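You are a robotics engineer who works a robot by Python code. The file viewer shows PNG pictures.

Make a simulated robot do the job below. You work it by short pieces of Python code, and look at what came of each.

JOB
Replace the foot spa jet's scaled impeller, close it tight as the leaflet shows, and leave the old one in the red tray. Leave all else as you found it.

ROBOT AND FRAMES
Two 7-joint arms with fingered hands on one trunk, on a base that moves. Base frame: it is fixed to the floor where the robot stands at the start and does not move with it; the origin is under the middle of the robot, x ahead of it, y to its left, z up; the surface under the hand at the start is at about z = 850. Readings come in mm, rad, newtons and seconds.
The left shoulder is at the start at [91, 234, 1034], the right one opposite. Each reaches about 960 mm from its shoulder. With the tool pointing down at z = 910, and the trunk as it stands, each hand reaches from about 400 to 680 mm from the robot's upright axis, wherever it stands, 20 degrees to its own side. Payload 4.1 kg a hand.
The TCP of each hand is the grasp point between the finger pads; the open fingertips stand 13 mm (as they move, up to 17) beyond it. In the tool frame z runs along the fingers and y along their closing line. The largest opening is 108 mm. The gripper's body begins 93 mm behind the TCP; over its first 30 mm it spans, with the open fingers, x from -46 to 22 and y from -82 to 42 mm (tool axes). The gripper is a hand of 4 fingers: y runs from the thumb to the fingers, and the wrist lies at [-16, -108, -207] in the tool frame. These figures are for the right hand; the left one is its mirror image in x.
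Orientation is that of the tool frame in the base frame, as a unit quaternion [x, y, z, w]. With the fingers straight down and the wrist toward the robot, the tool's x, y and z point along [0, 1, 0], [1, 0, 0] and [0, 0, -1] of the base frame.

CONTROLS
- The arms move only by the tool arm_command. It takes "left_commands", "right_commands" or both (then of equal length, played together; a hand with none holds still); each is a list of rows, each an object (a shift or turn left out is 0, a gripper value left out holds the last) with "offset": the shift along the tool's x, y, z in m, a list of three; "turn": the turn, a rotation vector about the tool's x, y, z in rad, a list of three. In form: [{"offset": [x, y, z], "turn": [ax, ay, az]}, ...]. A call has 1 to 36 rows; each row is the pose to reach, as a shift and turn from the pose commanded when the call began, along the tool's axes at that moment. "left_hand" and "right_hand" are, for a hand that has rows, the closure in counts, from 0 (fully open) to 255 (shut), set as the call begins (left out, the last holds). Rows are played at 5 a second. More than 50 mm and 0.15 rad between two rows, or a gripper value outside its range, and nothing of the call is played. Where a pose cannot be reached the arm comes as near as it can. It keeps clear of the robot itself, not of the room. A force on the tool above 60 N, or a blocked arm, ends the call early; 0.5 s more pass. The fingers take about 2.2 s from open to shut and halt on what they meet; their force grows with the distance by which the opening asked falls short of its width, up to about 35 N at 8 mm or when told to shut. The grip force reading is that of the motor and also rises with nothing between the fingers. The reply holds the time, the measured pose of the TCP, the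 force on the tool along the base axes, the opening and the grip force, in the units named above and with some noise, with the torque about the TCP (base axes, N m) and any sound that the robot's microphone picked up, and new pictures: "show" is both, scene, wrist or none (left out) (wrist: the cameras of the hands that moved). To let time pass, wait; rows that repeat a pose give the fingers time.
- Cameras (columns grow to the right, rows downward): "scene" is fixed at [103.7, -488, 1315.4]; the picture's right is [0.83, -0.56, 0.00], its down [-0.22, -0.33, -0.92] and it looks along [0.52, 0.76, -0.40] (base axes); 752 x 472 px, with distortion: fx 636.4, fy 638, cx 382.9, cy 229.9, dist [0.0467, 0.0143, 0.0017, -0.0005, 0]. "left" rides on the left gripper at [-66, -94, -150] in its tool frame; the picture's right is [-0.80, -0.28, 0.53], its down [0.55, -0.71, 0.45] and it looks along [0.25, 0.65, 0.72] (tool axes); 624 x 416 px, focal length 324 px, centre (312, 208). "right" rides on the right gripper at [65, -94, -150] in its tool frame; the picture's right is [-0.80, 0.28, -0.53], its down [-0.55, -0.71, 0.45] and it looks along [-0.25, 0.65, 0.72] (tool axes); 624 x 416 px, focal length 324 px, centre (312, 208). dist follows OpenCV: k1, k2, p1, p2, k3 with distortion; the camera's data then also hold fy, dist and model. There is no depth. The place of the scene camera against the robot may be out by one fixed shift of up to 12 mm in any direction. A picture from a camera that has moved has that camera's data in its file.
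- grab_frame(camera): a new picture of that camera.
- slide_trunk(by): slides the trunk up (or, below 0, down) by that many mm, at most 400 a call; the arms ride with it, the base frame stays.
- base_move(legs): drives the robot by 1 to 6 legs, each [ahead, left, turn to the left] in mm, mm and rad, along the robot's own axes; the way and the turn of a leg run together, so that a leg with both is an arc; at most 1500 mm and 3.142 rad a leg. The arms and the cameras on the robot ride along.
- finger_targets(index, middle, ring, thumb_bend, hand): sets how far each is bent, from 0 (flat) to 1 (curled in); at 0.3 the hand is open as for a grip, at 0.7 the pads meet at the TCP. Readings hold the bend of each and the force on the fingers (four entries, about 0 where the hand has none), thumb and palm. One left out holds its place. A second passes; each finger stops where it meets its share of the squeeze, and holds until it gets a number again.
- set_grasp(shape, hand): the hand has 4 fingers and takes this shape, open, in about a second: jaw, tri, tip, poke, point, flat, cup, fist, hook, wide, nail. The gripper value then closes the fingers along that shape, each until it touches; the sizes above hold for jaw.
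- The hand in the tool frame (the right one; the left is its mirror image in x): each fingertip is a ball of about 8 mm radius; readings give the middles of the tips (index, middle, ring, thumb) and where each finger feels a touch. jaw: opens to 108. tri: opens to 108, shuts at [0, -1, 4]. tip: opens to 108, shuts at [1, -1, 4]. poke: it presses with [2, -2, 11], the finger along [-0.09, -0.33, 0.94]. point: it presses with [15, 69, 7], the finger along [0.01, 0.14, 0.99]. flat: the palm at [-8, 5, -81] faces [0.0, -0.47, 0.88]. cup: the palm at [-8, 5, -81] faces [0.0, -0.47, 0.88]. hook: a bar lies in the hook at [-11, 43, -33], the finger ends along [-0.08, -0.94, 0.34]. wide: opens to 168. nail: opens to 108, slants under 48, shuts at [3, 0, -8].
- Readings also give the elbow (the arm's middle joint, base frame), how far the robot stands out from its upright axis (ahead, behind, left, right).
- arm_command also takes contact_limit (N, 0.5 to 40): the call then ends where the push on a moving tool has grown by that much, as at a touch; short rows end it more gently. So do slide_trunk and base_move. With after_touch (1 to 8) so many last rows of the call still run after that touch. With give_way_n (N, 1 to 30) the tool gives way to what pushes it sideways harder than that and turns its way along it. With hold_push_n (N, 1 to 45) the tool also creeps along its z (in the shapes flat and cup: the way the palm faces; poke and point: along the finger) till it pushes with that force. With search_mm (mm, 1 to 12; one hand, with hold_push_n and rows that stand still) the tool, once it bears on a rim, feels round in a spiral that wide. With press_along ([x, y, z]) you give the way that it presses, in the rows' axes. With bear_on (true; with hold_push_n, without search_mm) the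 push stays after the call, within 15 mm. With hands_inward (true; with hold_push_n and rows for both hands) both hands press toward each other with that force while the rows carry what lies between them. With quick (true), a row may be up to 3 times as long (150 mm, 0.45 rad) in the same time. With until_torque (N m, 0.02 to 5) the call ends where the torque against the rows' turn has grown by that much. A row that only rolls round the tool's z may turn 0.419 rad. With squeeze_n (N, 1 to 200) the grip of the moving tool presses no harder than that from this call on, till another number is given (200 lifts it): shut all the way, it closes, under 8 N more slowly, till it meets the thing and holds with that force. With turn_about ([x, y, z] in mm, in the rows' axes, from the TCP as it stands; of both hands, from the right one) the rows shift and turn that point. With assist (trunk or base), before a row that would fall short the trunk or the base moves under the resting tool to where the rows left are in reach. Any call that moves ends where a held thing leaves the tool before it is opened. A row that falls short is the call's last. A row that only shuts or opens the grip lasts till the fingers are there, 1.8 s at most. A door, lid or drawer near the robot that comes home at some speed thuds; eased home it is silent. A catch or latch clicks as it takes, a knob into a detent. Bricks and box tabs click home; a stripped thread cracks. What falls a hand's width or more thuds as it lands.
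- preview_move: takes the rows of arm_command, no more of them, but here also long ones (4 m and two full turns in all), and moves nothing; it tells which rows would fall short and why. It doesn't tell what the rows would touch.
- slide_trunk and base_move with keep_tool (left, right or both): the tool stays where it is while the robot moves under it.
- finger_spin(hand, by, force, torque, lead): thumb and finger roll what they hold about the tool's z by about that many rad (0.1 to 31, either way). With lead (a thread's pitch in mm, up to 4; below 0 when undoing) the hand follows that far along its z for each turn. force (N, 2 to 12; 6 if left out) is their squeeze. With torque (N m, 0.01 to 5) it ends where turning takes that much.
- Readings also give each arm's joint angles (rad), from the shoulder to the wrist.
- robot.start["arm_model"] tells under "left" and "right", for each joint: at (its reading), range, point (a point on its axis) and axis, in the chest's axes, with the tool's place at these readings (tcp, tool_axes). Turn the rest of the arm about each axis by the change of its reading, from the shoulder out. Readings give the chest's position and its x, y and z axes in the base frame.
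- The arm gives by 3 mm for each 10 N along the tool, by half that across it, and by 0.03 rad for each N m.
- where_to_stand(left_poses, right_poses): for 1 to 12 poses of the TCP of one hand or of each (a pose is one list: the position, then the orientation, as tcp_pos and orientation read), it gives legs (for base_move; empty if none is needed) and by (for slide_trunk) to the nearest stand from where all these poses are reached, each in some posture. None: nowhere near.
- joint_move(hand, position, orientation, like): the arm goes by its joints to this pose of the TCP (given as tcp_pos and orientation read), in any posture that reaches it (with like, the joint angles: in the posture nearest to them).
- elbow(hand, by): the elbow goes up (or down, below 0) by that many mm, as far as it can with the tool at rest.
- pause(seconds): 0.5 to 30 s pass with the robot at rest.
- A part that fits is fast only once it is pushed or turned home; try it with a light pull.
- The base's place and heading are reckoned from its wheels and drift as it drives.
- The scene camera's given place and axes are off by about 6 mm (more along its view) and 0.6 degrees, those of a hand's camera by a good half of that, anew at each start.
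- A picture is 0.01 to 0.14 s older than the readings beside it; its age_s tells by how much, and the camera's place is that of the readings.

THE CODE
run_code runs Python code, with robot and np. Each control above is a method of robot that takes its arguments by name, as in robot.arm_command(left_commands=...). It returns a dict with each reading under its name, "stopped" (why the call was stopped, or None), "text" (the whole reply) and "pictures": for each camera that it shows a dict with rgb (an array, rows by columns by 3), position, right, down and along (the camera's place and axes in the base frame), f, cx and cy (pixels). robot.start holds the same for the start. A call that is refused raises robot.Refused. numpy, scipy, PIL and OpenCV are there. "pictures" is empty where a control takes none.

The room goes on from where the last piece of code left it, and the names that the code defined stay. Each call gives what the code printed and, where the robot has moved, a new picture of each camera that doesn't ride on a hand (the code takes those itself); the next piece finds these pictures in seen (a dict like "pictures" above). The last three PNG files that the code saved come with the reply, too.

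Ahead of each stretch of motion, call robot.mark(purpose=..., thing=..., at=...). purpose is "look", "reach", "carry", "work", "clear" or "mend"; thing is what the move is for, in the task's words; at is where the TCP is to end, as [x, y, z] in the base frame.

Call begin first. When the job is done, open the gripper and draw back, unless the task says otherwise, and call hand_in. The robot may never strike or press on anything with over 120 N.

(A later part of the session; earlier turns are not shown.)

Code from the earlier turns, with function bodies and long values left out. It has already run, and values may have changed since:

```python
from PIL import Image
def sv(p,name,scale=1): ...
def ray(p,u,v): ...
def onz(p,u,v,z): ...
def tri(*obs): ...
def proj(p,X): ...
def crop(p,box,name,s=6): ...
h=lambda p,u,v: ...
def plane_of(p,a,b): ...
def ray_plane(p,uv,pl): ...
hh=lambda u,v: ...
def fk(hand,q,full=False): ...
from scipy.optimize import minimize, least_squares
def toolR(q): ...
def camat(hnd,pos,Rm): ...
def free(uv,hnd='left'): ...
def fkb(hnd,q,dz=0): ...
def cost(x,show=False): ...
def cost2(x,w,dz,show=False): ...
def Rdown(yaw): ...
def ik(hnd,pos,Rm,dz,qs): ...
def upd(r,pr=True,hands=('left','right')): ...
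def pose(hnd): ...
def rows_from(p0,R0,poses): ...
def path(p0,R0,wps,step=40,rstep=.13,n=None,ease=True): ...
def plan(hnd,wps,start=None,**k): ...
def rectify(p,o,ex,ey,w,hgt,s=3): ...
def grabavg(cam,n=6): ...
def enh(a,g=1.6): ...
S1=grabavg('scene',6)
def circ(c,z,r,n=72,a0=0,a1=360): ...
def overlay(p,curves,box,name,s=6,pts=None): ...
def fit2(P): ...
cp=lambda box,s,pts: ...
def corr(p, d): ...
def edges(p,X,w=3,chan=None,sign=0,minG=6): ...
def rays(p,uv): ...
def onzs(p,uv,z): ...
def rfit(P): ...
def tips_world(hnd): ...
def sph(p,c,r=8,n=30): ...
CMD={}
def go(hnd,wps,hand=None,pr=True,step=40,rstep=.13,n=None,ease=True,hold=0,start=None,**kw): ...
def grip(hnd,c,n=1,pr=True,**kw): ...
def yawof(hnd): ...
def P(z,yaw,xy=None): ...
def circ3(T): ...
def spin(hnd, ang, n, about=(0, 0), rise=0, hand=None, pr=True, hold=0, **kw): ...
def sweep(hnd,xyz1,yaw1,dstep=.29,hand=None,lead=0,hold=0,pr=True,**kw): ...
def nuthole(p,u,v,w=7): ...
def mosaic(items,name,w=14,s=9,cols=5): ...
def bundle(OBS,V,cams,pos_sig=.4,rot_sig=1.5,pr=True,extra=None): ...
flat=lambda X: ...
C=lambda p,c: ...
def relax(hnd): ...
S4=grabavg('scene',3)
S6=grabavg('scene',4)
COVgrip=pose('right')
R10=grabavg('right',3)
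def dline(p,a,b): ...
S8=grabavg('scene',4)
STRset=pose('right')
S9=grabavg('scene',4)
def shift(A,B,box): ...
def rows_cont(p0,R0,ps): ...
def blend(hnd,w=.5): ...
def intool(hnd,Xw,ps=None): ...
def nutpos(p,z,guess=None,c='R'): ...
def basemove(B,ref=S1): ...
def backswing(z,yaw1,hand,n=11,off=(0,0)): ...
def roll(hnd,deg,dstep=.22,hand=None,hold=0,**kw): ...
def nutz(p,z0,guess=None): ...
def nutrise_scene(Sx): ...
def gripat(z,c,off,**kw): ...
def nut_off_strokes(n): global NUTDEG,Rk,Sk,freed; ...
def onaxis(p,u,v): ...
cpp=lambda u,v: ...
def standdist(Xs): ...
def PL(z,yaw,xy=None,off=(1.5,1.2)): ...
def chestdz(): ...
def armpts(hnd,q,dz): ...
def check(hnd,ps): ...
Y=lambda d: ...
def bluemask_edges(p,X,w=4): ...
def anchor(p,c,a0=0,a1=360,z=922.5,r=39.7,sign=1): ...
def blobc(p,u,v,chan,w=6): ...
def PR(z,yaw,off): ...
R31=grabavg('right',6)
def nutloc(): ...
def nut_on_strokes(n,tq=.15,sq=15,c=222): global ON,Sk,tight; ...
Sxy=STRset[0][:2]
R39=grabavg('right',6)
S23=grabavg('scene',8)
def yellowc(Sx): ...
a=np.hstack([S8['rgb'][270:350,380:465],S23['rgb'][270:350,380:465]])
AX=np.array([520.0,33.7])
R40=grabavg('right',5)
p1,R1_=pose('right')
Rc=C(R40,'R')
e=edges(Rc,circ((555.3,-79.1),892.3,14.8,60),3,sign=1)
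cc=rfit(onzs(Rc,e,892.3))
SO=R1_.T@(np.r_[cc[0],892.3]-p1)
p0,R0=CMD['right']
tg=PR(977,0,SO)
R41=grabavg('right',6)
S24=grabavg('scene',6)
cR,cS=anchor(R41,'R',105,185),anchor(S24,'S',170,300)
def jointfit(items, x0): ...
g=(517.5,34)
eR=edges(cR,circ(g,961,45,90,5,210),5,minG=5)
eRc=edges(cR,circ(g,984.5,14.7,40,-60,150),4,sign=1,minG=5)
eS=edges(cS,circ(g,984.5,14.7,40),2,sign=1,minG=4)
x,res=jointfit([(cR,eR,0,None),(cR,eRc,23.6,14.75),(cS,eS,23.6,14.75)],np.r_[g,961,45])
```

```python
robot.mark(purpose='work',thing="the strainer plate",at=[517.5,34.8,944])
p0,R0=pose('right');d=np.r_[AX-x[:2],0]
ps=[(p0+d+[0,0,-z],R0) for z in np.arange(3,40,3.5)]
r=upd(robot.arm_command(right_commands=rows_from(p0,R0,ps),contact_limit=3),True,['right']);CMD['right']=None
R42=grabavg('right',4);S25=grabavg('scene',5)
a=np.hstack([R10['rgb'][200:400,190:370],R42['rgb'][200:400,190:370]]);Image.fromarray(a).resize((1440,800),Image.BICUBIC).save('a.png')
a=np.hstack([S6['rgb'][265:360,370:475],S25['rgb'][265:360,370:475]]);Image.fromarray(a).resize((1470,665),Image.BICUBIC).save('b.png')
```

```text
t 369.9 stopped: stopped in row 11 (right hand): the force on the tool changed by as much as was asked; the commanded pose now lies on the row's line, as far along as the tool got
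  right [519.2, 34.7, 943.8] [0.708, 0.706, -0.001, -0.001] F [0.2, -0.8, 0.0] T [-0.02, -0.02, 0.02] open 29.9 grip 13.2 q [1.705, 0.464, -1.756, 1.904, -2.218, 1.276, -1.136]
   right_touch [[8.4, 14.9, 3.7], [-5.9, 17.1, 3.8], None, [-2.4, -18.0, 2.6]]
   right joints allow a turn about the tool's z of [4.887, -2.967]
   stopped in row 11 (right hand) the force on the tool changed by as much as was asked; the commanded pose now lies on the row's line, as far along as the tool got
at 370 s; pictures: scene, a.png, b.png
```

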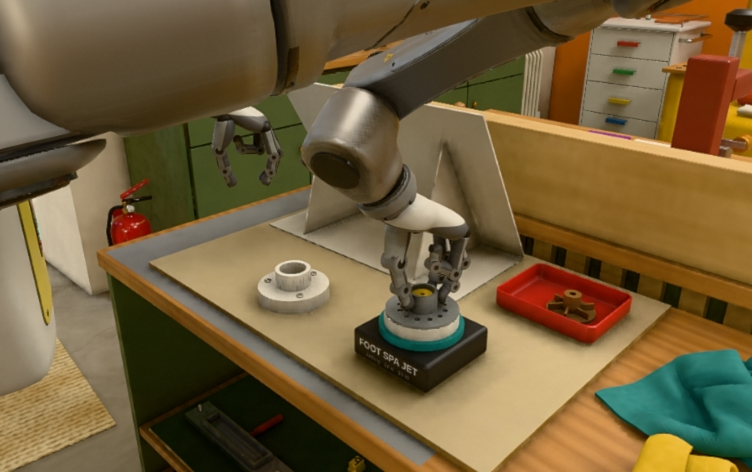

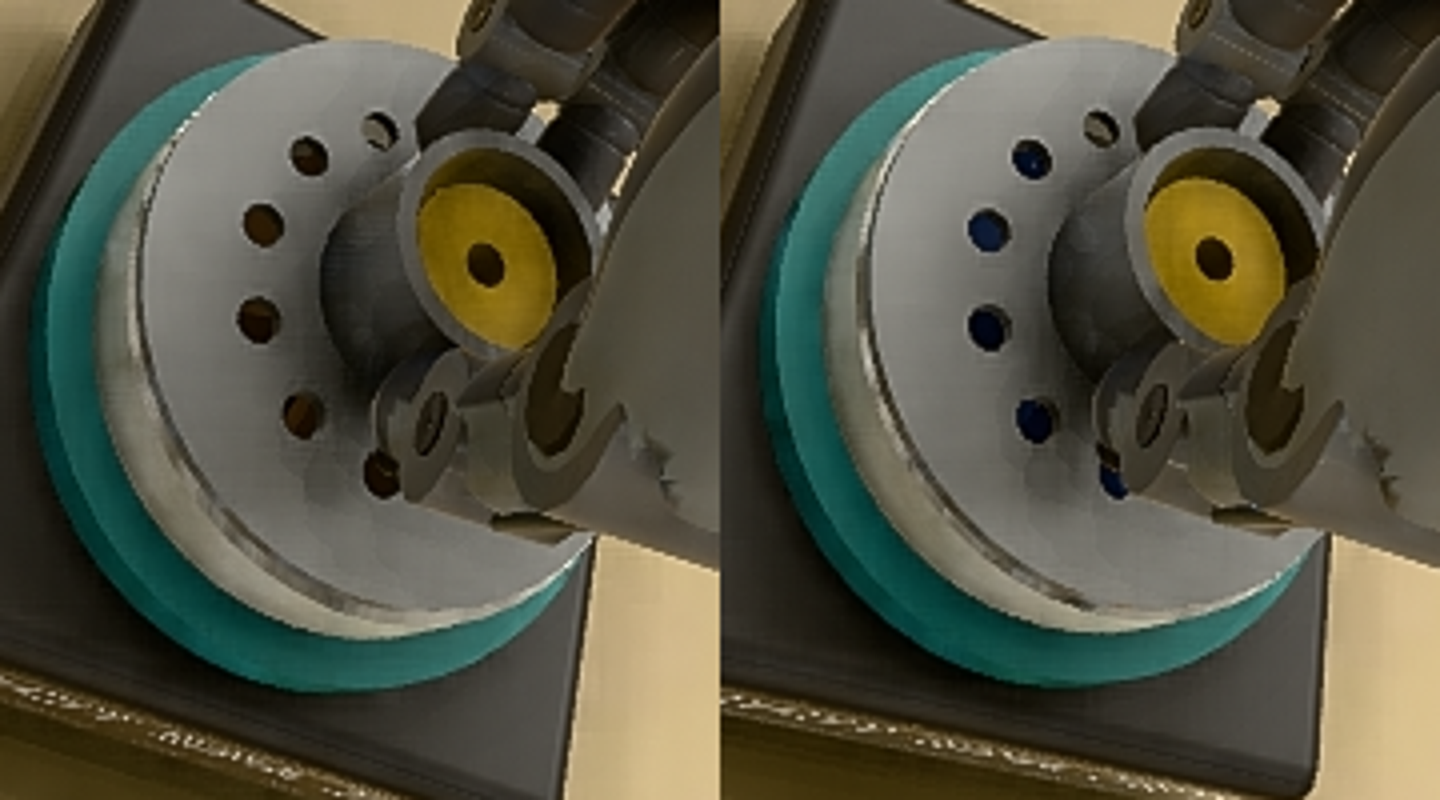

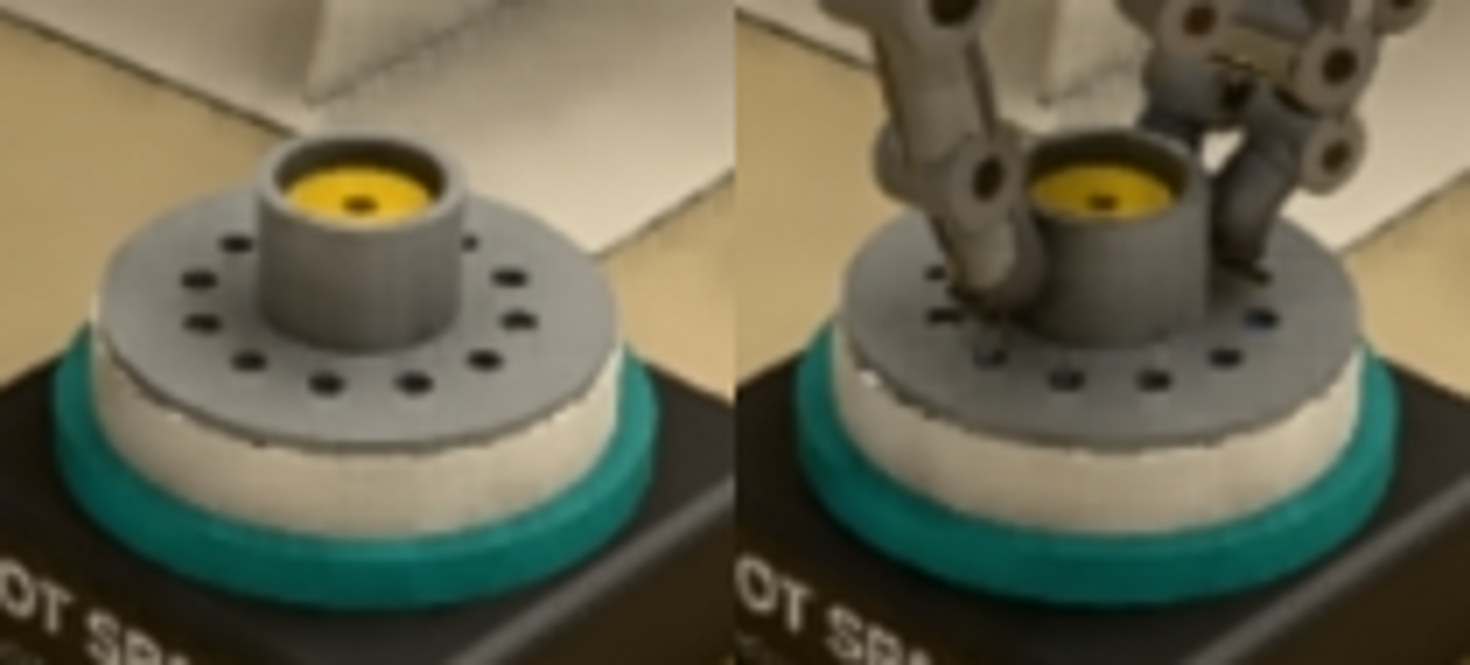

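```python
r=grip('right',203,2,pr=False,hold_push_n=5);print(r['right_tcp_pos'],r['right_wrist_force'])
robot.mark(purpose='clear',thing="the strainer plate",at=[519,35,978])
r=grip('right',125,1,pr=False,squeeze_n=200)
CMD['right']=None;p0,R0=pose('right');Cxy=COVgrip[0][:2]
wps=[(p0+[0,0,32],R0),P(985,12,(503,85)),P(965,32,(465,220)),P(932,40,Cxy)]
pv=robot.preview_move(right_commands=plan('right',wps+[P(897,40,Cxy)],step=30))['text'];print(pv[:200]);assert pv.startswith('every row')
robot.mark(purpose='reach',thing="the jet's cover",at=[454.6,254.6,897])
r=go('right',wps,step=30,hand=85);blend('right',.5)
R43=grabavg('right',6);S26=grabavg('scene',6);Rc=C(R43,'R')
e=edges(Rc,circ(Cxy,905,19.3,60),5,sign=1);cc=rfit(onzs(Rc,e,905));print('knob',cc)
overlay(Rc,[circ(cc[0],905,24.8),circ(cc[0],880.4,51)],(180,190,380,410),'a.png',4,pts=e)
a=np.hstack([S6['rgb'][265:360,370:475],S26['rgb'][265:360,370:475]]);Image.fromarray(a).resize((1470,665),Image.BICUBIC).save('b.png')
```

```text
[518.8, 35.2, 943.5] [1.5, -0.3, 4.6]
every row is in reach
right fingertips at the last pose, as now bent (base frame): [[475.0, 284.0, 890.0], [487.0, 269.0, 889.0], [465.0, 228.0, 954.0], [429.0, 228.0, 891.0]]
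t 375.6 stopped: None
  right [453.2, 255.4, 928.8] [0.421, 0.907, 0.0, 0.002] F [0.3, -0.3, -0.2] T [0.03, -0.04, 0.01] open 71.6 grip 0.1 q [1.745, 0.073, -1.681, 1.557, -2.185, 0.932, -1.679]
   right joints allow a turn about the tool's z of [1.571, -0.524]
knob ([456.86, 253.88], np.float64(19.34), 0.05)
at 376 s; pictures: scene, a.png, b.png
```

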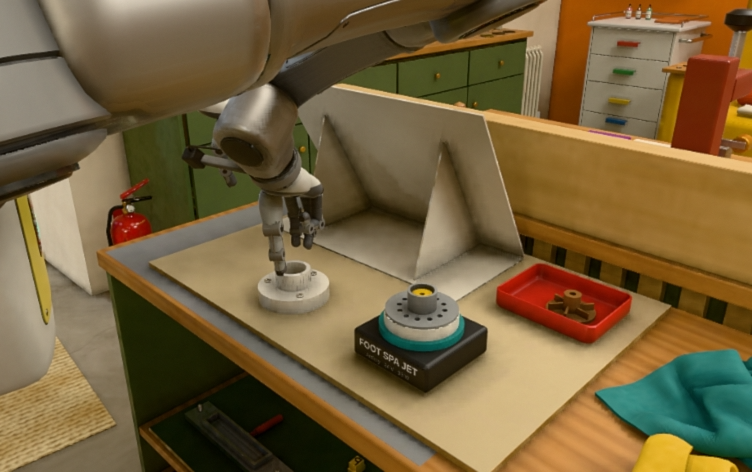

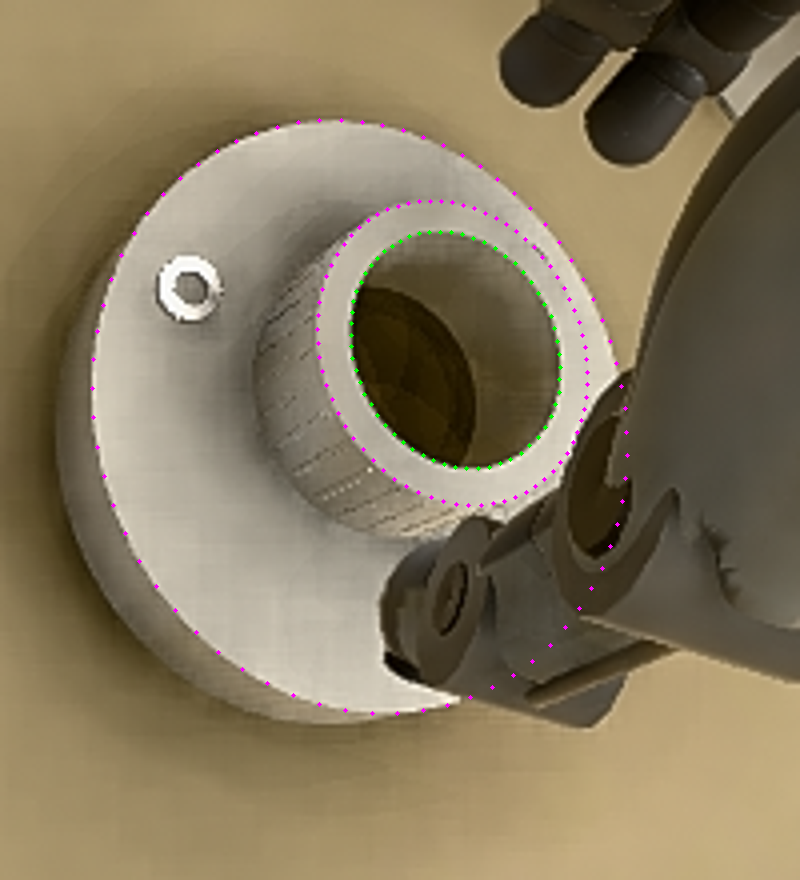

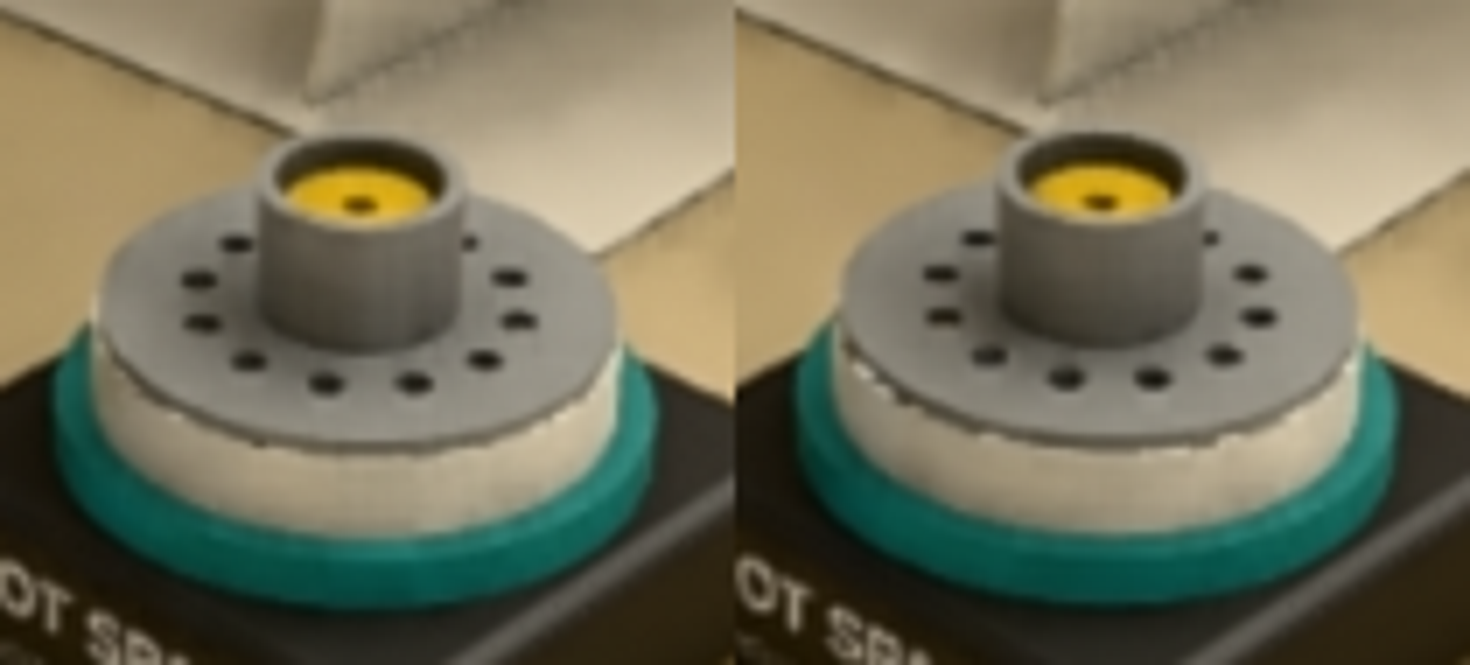

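```python
CMD['right']=None
r=go('right',[P(897.5,40,cc[0])],step=12,hand=105,pr=False);blend('right',.4)
r=grip('right',175,2,squeeze_n=25)
R44=grabavg('right',5);p1,R1_=pose('right');Rc=C(R44,'R')
e=edges(Rc,circ(cc[0],905,19.3,60),4,sign=1);c2=rfit(onzs(Rc,e,905));CO=R1_.T@(np.r_[c2[0],905]-p1);print(c2,CO)
robot.mark(purpose='carry',thing="the jet's cover",at=[520,33.7,953])
p0,R0=CMD['right'];tg=PR(996,95,CO)
wps=[(p0+[0,0,30],R0),P(990,50,(472,200)),P(1010,78,(505,85)),tg]
pv=robot.preview_move(right_commands=plan('right',wps,start=CMD['right'],step=28))['text'];print(pv[:200]);assert pv.startswith('every row')
r=go('right',wps,step=28);blend('right',.5);print(r['right_finger forces'])
R45=grabavg('right',6);S27=grabavg('scene',6)
crop(R45,(160,170,380,416),'a.png',4);crop(S27,(360,230,490,360),'b.png',7)
```

```text
t 378.5 stopped: None
  right [457.2, 253.2, 898.3] [0.421, 0.907, 0.0, 0.002] F [0.6, 1.0, 0.0] T [0.03, -0.02, -0.01] open 39.8 grip 17.8 q [1.696, 0.047, -1.717, 1.52, -2.239, 0.908, -1.662]
   left_mean force [0.03, 0.23, -0.01]
   right_mean force [0.15, 0.02, -0.12]
   right_touch [[7.7, 25.4, 4.1], [-9.6, 23.3, 3.6], None, [-0.4, -23.4, 2.9]]
   right joints allow a turn about the tool's z of [1.396, -0.524]
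  tips [[10.0, 29.3, 4.2], [-9.3, 28.6, 4.0], [-27.0, -6.8, -67.2], [-1.9, -28.2, 3.3]] ff [12.1, 11.6, 0.1, 0.0, 22.7, 0.1]
([458.08, 254.97], np.float64(19.41), 0.08) [ 0.8  1.8 -6.7]
right hand would fall short: row 10, 11, 12, 13 (row 10: joint 7 at its end (1 is at the shoulder); short by 24.0 mm and 0.105 rad; another posture of the arm reaches the last pose; with assist the ro
Traceback (most recent call last):
  File "code75", line 10, in <module>
    pv=robot.preview_move(right_commands=plan('right',wps,start=CMD['right'],step=28))['text'];print(pv[:200]);assert pv.startswith('every row')
                                                                                                                      ~~~~~~~~~~~~~^^^^^^^^^^^^^
AssertionError
at 379 s; pictures: scene
```

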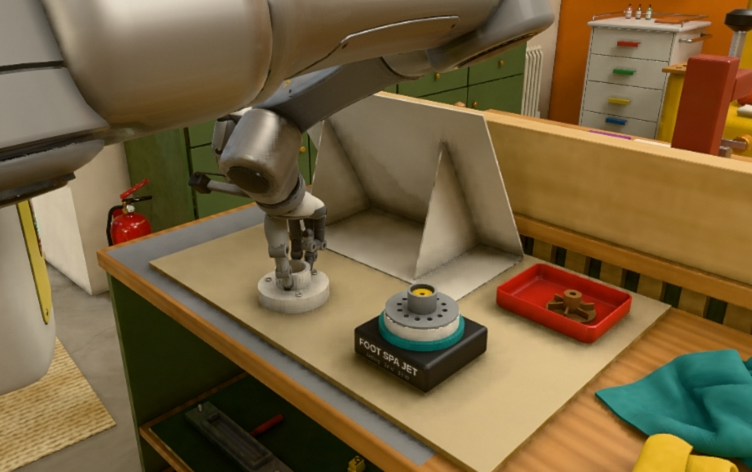

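```python
opts={}
for nm,(ya,yb,yc) in dict(a=(35,45,95),b=(40,55,85),c=(30,30,75),d=(40,50,65),e=(40,45,55)).items():
    w=[(p0+[0,0,30],R0),P(990,ya,(472,200)),P(1008,yb,(508,70)),PR(996,yc,CO)];opts[nm]=w
    print(nm,robot.preview_move(right_commands=plan('right',w,start=CMD['right'],step=28))['text'][:160].replace('\n',' | '))
```

```text
a every row is in reach | right fingertips at the last pose, as now bent (base frame): [[509.0, 59.0, 992.0], [528.0, 59.0, 992.0], [549.0, 26.0, 1063.0], [526.0, 3
b every row is in reach | right fingertips at the last pose, as now bent (base frame): [[514.0, 60.0, 992.0], [533.0, 58.0, 992.0], [548.0, 21.0, 1063.0], [521.0, 2
c every row is in reach | right fingertips at the last pose, as now bent (base frame): [[519.0, 61.0, 992.0], [537.0, 55.0, 992.0], [545.0, 17.0, 1063.0], [516.0, 3
d every row is in reach | right fingertips at the last pose, as now bent (base frame): [[524.0, 61.0, 992.0], [541.0, 52.0, 992.0], [542.0, 13.0, 1063.0], [511.0, 4
e every row is in reach | right fingertips at the last pose, as now bent (base frame): [[529.0, 60.0, 992.0], [544.0, 48.0, 992.0], [538.0, 9.0, 1063.0], [506.0, 6.
at 379 s; pictures: scene
```

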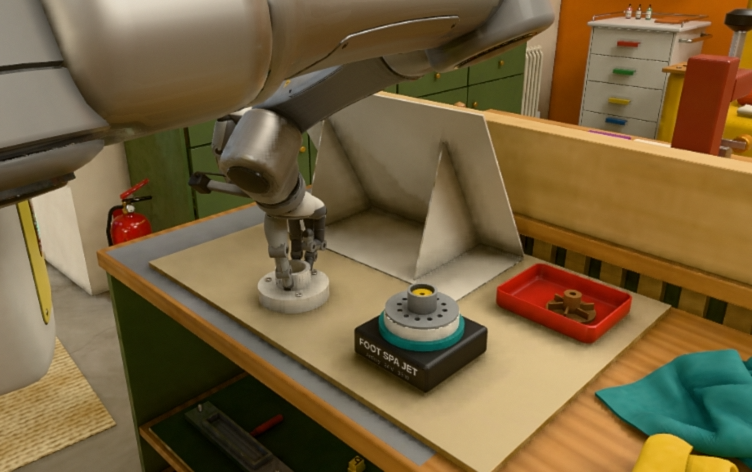

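```python
wps=[(p0+[0,0,30],R0),P(990,38,(472,200)),P(1008,46,(510,65)),PR(997,88,CO)]
pv=robot.preview_move(right_commands=plan('right',wps,start=CMD['right'],step=28))['text'];print(pv[:100]);assert pv.startswith('every row')
r=go('right',wps,step=28);blend('right',.5);print(r['right_finger forces'])
R45=grabavg('right',6);S27=grabavg('scene',6)
crop(R45,(160,170,380,416),'a.png',4);crop(S27,(360,230,490,360),'b.png',7)
```

```text
every row is in reach
right fingertips at the last pose, as now bent (base frame): [[512.0, 60.0, 99
t 382.8 stopped: None
  right [520.7, 31.0, 996.8] [0.017, 1.0, -0.002, -0.004] F [-0.1, -1.1, 0.0] T [-0.01, -0.02, 0.0] open 39.1 grip 16.2 q [2.213, 0.37, -2.457, 1.721, -2.274, -0.41, -2.0]
   right_touch [[8.6, 23.7, 4.0], [-8.4, 23.7, 4.0], None, [-0.9, -24.4, 3.4]]
   right joints allow a turn about the tool's z of [6.283, -1.396]
[9.7, 8.6, 0.0, 0.0, 16.7, 0.0]
at 383 s; pictures: scene, a.png, b.png
```

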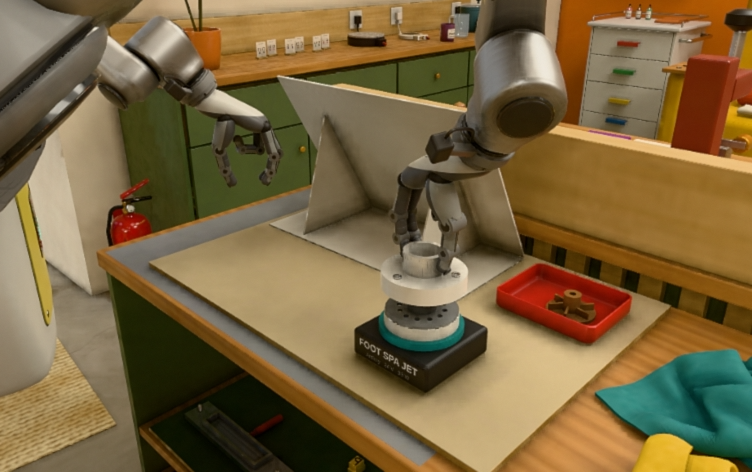

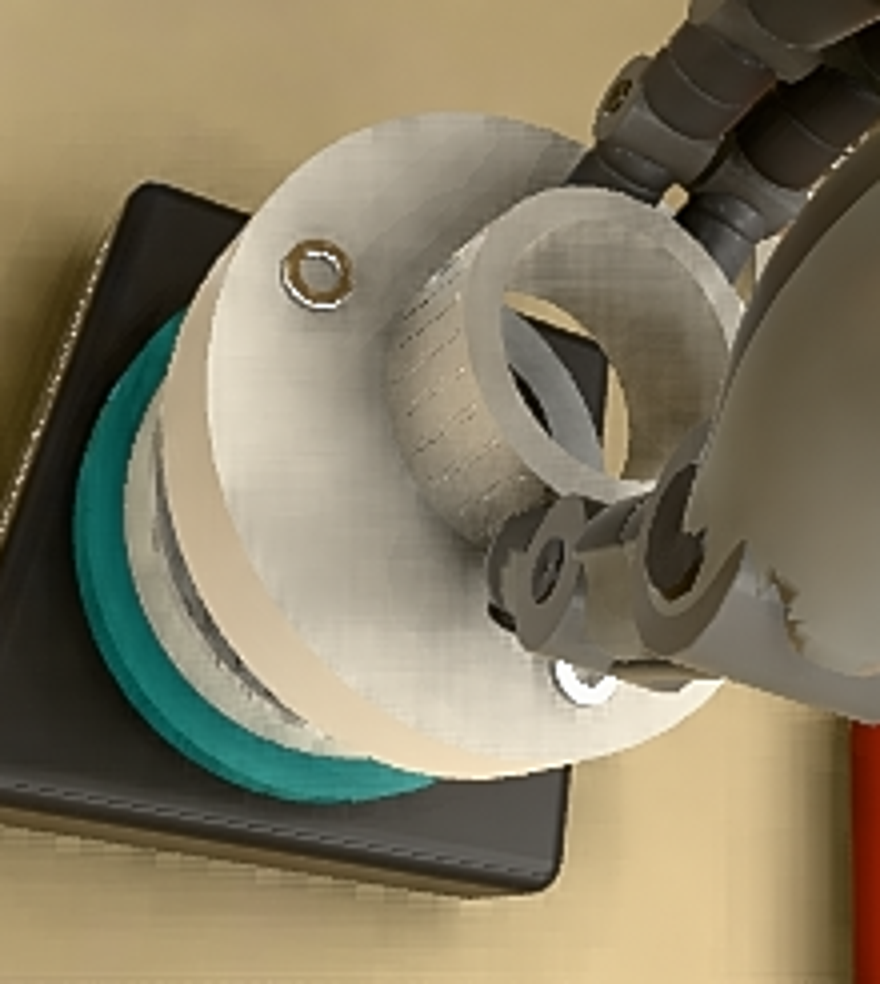

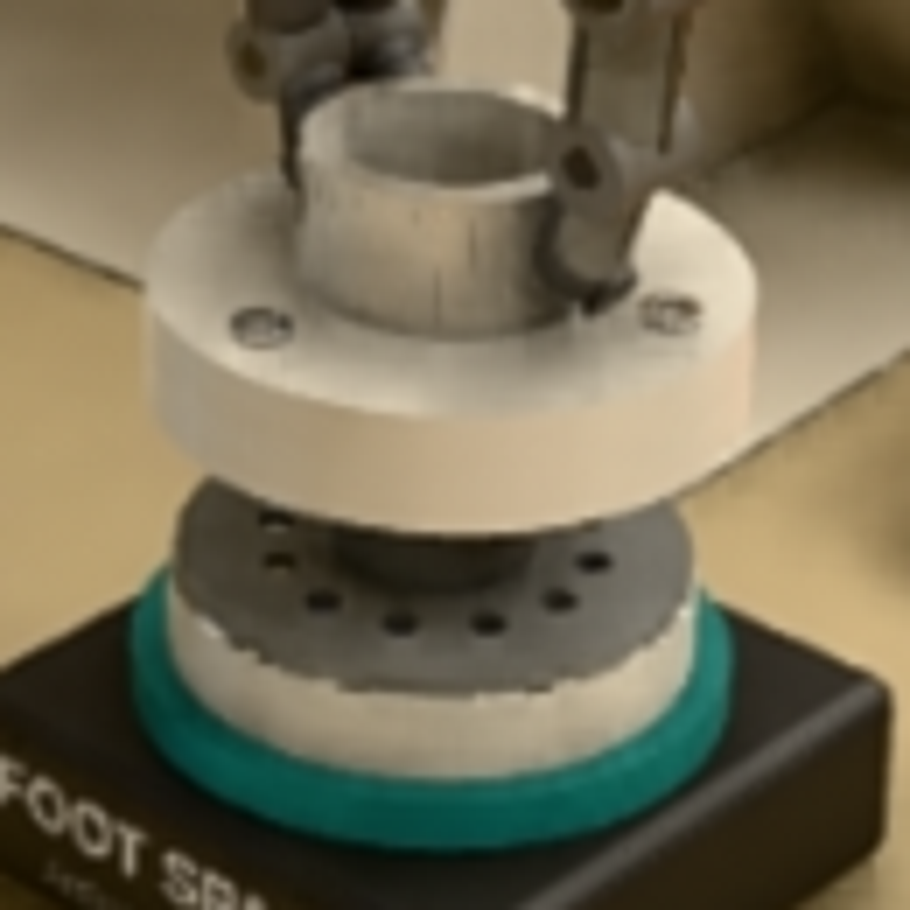

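```python
teal=(-1,.5,.5)
def tealfit(pc,a0,a1,z=897,r=51.5):
    e=edges(pc,circ(AX,z,r,70,a0,a1),3.5,chan=teal,sign=-1,minG=5);return e
e1_=tealfit(anchor(R41,'R',105,185),95,200);print('teal R41',rfit(onzs(anchor(R41,'R',105,185),e1_,897)))
c31=anchor(R31,'R',150,300);print('teal R31',rfit(onzs(c31,tealfit(c31,185,295),897)))
c24=anchor(S24,'S',170,300);print('teal S24',rfit(onzs(c24,tealfit(c24,170,295),897)))
Rc=C(R45,'R');print('teal R45',rfit(onzs(Rc,tealfit(Rc,185,295),897)))
Sc=C(S27,'S');print('teal S27',rfit(onzs(Sc,tealfit(Sc,170,295),897)))
def tealanchor(pc,ref,a0,a1):
    Pr=onzs(ref,tealfit(ref,a0,a1),897);rr=np.median(np.linalg.norm(Pr[:,:2]-AX,axis=1))
    f=lambda Pd:least_squares(lambda x:np.linalg.norm(Pd[:,:2]-x,axis=1)-rr,AX,loss='soft_l1',f_scale=.2).x
    d=f(onzs(pc,tealfit(pc,a0,a1),897))-f(Pr);pc=dict(pc);pc['position']=pc['position']-np.r_[d,0];print('anchor shift',d);return pc
cR=tealanchor(Rc,c31,185,295);cS=tealanchor(Sc,c24,170,295)
g=(520,33)
eR=edges(cR,circ(g,979,51,60,100,185),5,minG=5);eR2=edges(cR,circ(g,979,51,60,200,300),4,sign=-1,minG=4);eRk=edges(cR,circ(g,1003.5,24.8,30,110,170),4,minG=4)
eS=edges(cS,circ(g,958.5,51,60,165,300),2.5,sign=-1,minG=6)
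x,res=jointfit([(cR,eR,0,51),(cR,eR2,0,51),(cS,eS,-20.5,51)],np.r_[g,979,51]);print(x,res,intool('right',np.r_[x[:2],x[2]]))
cs=[circ(x,x[2],51),circ(x,x[2]-20.5,51),circ(x,x[2]+24.6,24.8)]
overlay(cR,cs,(160,170,380,416),'a.png',4,pts=np.vstack([eR,eR2]));overlay(cS,cs,(360,230,490,360),'b.png',7,pts=eS)
```

```text
teal R41 ([520.06, 33.21], np.float64(51.81), 0.05)
teal R31 ([520.62, 34.56], np.float64(52.56), 0.04)
teal S24 ([521.12, 35.22], np.float64(52.49), 0.08)
teal R45 ([520.87, 35.38], np.float64(52.32), 0.04)
teal S27 ([521.32, 36.2], np.float64(52.5), 0.08)
anchor shift [0.4 1.1]
anchor shift [0.2 0.9]
[519.5  31.6 978.6  51. ] 0.13811526539323182 [ 1.1  0.6 18.2]
at 383 s; pictures: a.png, b.png
```

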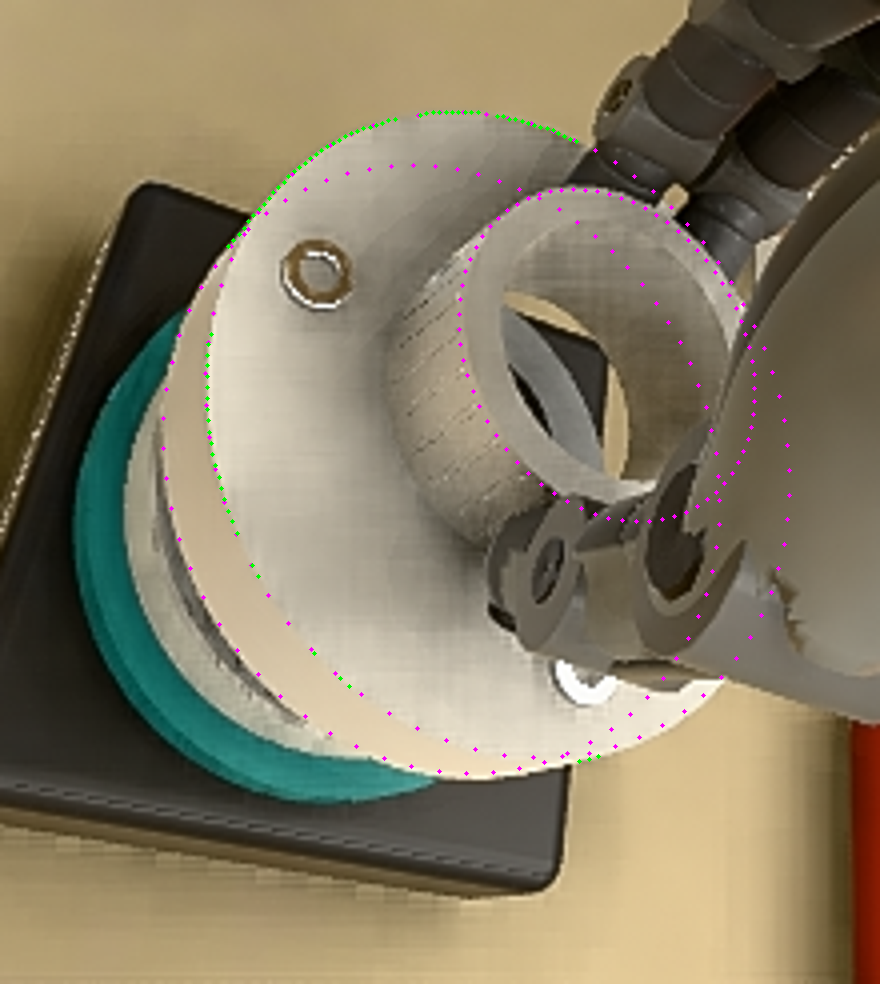

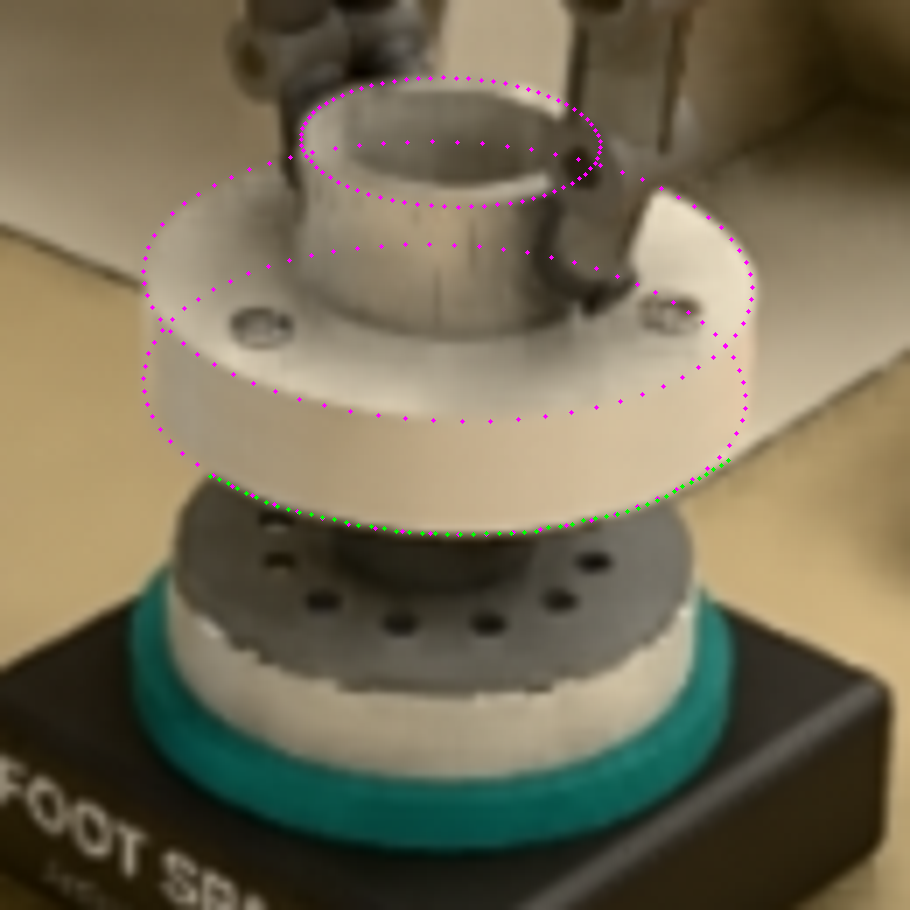

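```python
robot.mark(purpose='work',thing="the jet's cover",at=[521,33,954])
p0,R0=pose('right');d=np.r_[AX-x[:2],0];Rt=Y(yawof('right'))
ps=[(p0+d+[0,0,-z],Rt) for z in np.arange(4,49,4)]
r=upd(robot.arm_command(right_commands=rows_from(p0,R0,ps),contact_limit=3),True,['right']);CMD['right']=None
R46=grabavg('right',4);S28=grabavg('scene',5)
crop(R46,(160,170,380,416),'a.png',4)
a=np.hstack([S4['rgb'][255:365,365:480],S28['rgb'][255:365,365:480]]);Image.fromarray(a).resize((1380,660),Image.BICUBIC).save('b.png')
```

```text
t 385.9 stopped: stopped in row 12 (right hand): the force on the tool changed by as much as was asked; the commanded pose now lies on the row's line, as far along as the tool got
  right [521.9, 32.6, 952.5] [0.017, 1.0, 0.002, 0.004] F [-0.5, 0.5, -0.7] T [0.04, 0.0, 0.01] open 40.5 grip 22.7 q [2.093, 0.37, -2.409, 1.691, -2.274, -0.328, -2.08]
   right_touch [[8.7, 24.4, 4.3], [-8.7, 23.7, 3.9], None, [-0.9, -24.1, 3.1]]
   right joints allow a turn about the tool's z of [6.283, -1.571]
   stopped in row 12 (right hand) the force on the tool changed by as much as was asked; the commanded pose now lies on the row's line, as far along as the tool got
at 386 s; pictures: scene, a.png, b.png
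```

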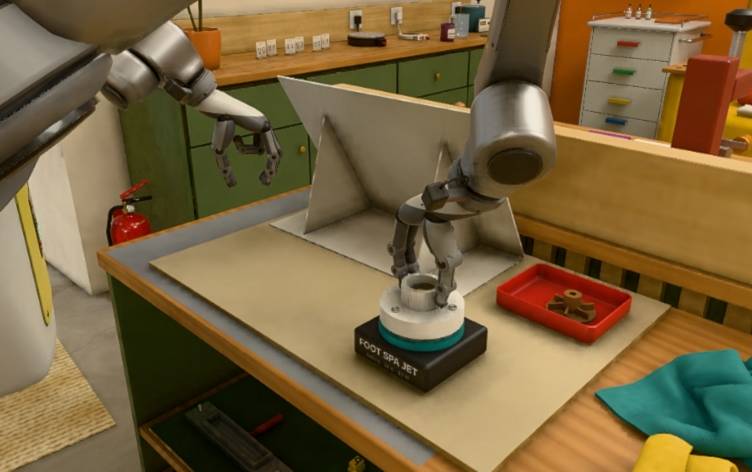

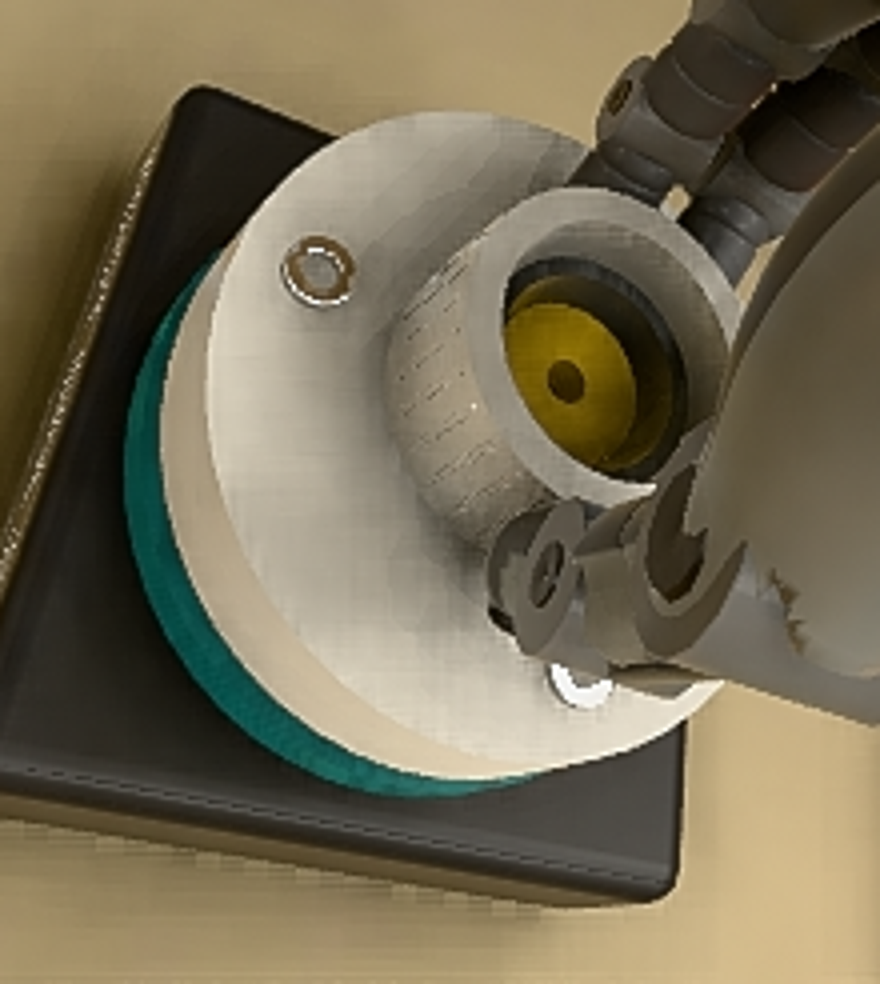

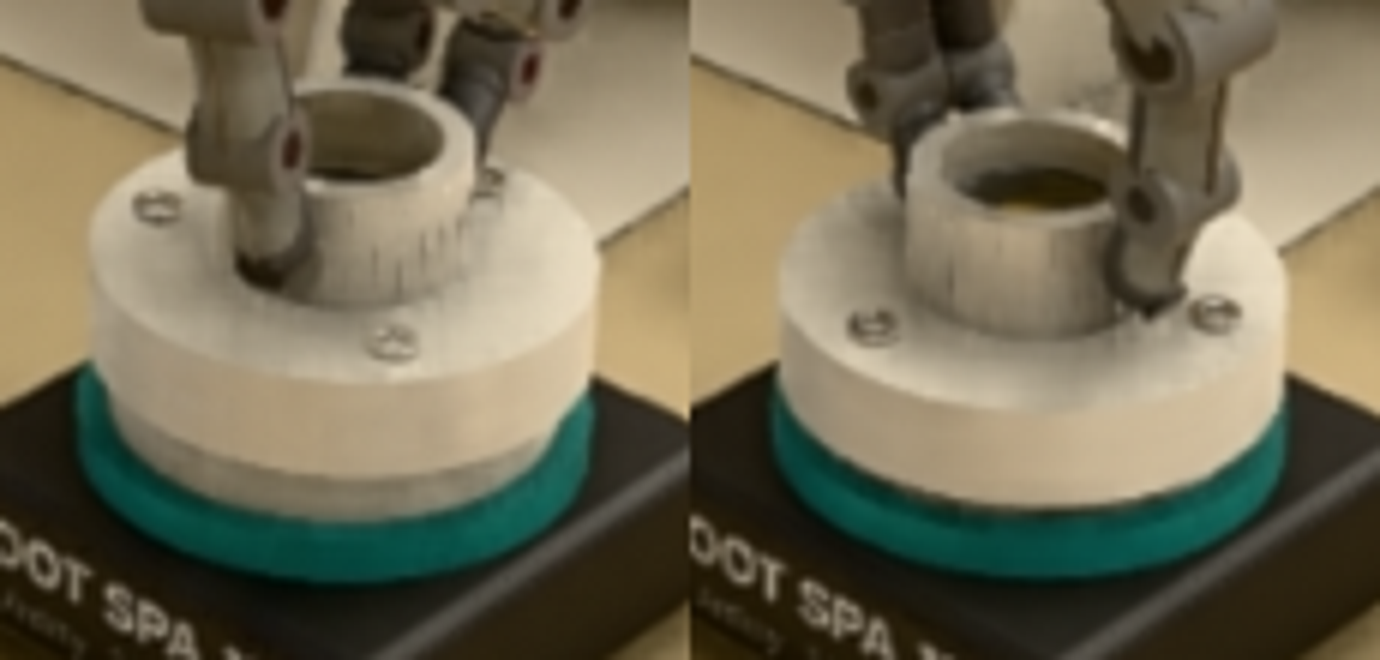

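```python
def covergap(Sx):
    Sc=C(Sx,'S');et=tealfit(Sc,185,280);Pt=onzs(Sc,et,897)
    ct=least_squares(lambda x:np.linalg.norm(Pt[:,:2]-x,axis=1)-51.5,AX,loss='soft_l1',f_scale=.2).x
    best=None
    for z0 in (909,912,915):
        e=edges(Sc,circ(ct,z0,51,50,195,270),2.2,chan=(1,0,0),sign=-1,minG=12)
        if best is None or len(e)>len(best): best=e
    z=least_squares(lambda z:np.linalg.norm(onzs(Sc,best,z[0])[:,:2]-ct,axis=1)-51,[912.],loss='soft_l1',f_scale=.2).x[0];return round(z,2)
print('tight at first',covergap(S1),'now',covergap(S28))
robot.mark(purpose='work',thing="the jet's cover",at=[520,33.7,948])
y0=yawof('right');CON=0
r=spin('right',np.radians(-170),20,about=(1,0.7),give_way_n=2,hold_push_n=4,until_torque=0.3);CON+=y0-yawof('right')
S29=grabavg('scene',5);print(CON,covergap(S29),basemove(S29))
a=np.hstack([S28['rgb'][255:365,365:480],S29['rgb'][255:365,365:480]]);Image.fromarray(a).resize((1380,660),Image.BICUBIC).save('b.png')
```

```text
tight at first 906.75 now 912.61
t 390.4 stopped: None
  right [515.3, 32.6, 951.2] [0.998, 0.069, -0.006, 0.002] F [-2.3, 2.5, 2.6] T [0.0, -0.03, 0.02] open 38.9 grip 22.2 q [1.539, 0.232, -1.539, 1.365, -1.738, 1.922, -0.291]
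   right_touch [[7.8, 23.5, 3.8], [-8.3, 22.4, 3.8], None, [-0.9, -25.0, 3.0]]
   right joints allow a turn about the tool's z of [3.491, -2.443]
  yaw -82.1 tips [[8.9, 27.7, 4.2], [-7.9, 27.3, 4.2], [-26.5, -4.9, -70.7], [-1.7, -29.7, 3.3]]
170.14188633774313 911.22 (array([520.2,  33.7]), np.float64(-0.0), 3)
at 390 s; pictures: scene, b.png
```

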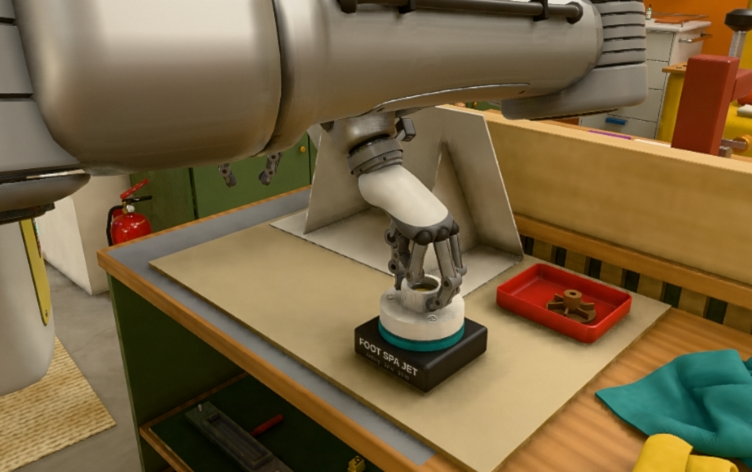

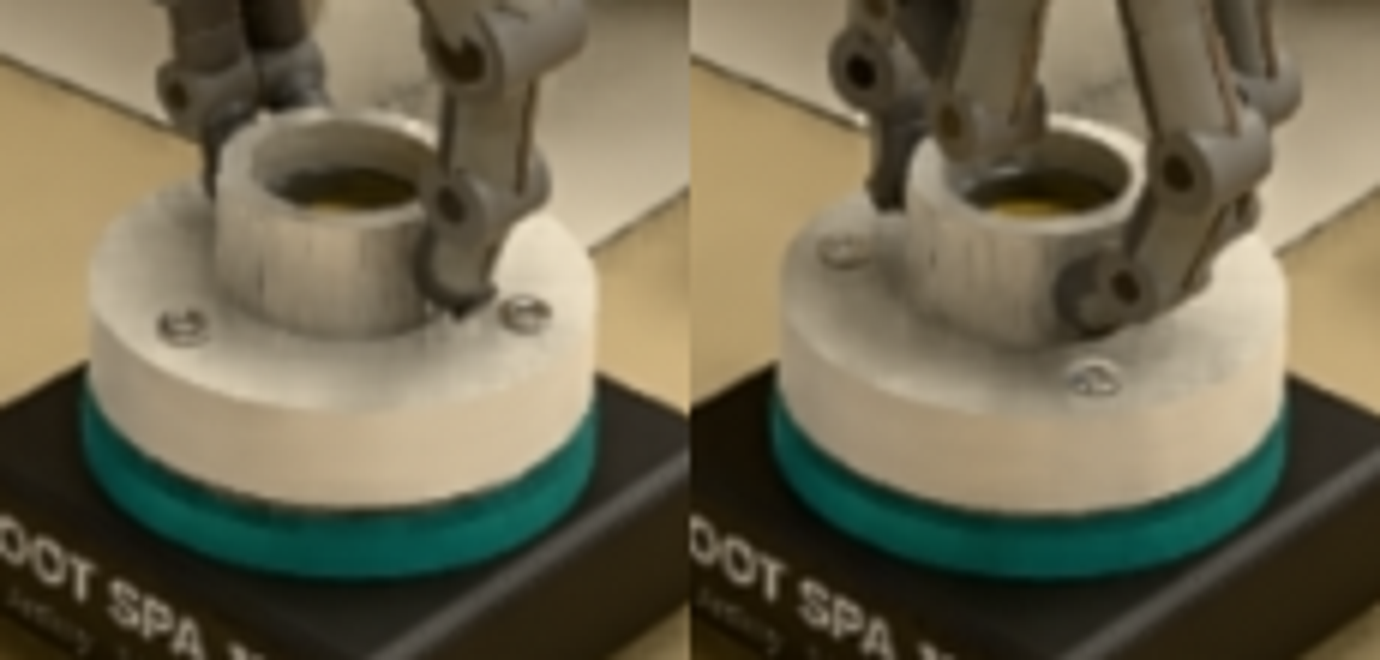

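```python
for k in range(2):
    zt=946.5+(720-CON)/120
    relax('right')
    r=backswing(zt,106,100,n=12,off=(0,0))
    r=gripat(zt,175,(0,0),squeeze_n=25);y0=yawof('right')
    r=spin('right',np.radians(-190),17,about=(0,0),give_way_n=2,hold_push_n=3,until_torque=0.3);CON+=y0-yawof('right')
    S29=grabavg('scene',5);print('COVER',CON,covergap(S29),basemove(S29))
    if r['stopped']: break
```

```text
t 395.5 stopped: None
  right [522.3, 33.8, 950.1] [-0.142, 0.99, 0.0, -0.002] F [-0.4, 0.4, -0.1] T [0.02, 0.0, 0.0] open 64.7 grip 0.1 q [2.079, 0.318, -2.409, 1.593, -2.55, -0.546, -2.037]
   right joints allow a turn about the tool's z of [6.283, -1.222]
  grip [519.8, 33.8, 950.9] F [-1.0, -1.0, 0.0] [1.5, 0.7, 0.0, 0.0, 3.5, 0.0] 46.6
t 400.3 stopped: None
  right [518.2, 32.8, 949.8] [0.999, 0.053, 0.0, -0.003] F [-2.5, 1.2, 1.4] T [-0.02, 0.01, 0.03] open 38.7 grip 22.8 q [1.548, 0.23, -1.555, 1.358, -1.717, 1.902, -0.26]
   right_touch [[7.9, 23.7, 4.3], [-8.2, 21.9, 4.1], None, [-2.5, -23.6, 3.5]]
   right joints allow a turn about the tool's z of [3.491, -4.538]
  yaw -83.9 tips [[8.3, 28.4, 4.7], [-9.8, 27.0, 3.8], [-27.5, -5.1, -69.6], [-2.0, -30.3, 3.0]]
COVER 360.27961710169035 909.84 (array([520.2,  33.7]), np.float64(-0.1), 3)
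t 404.4 stopped: None
  right [520.4, 31.4, 948.4] [-0.139, 0.99, 0.0, 0.003] F [0.1, 0.2, 0.1] T [0.03, -0.02, -0.03] open 66.1 grip 0.1 q [2.065, 0.339, -2.381, 1.616, -2.587, -0.503, -2.023]
   right joints allow a turn about the tool's z of [6.283, -1.222]
  grip [520.7, 36.1, 947.8] F [0.2, -2.8, 0.7] [3.7, 1.3, 0.0, 0.0, 7.7, 0.0] 44.6
t 409.2 stopped: None
  right [516.6, 33.2, 945.3] [0.998, 0.055, -0.002, -0.003] F [-2.4, 2.8, 3.1] T [-0.01, 0.01, 0.04] open 39.4 grip 22.3 q [1.56, 0.23, -1.585, 1.356, -1.696, 1.874, -0.262]
   right_touch [[8.5, 23.6, 4.2], [-7.6, 21.1, 2.4], None, [-1.8, -24.5, 3.2]]
   right joints allow a turn about the tool's z of [3.491, -4.538]
  yaw -83.7 tips [[9.7, 28.5, 3.5], [-9.8, 25.6, 3.3], [-26.4, -5.0, -71.6], [-2.2, -30.0, 3.2]]
COVER 549.84279151387 908.29 (array([520.2,  33.7]), np.float64(-0.1), 3)
at 409 s; pictures: scene
```

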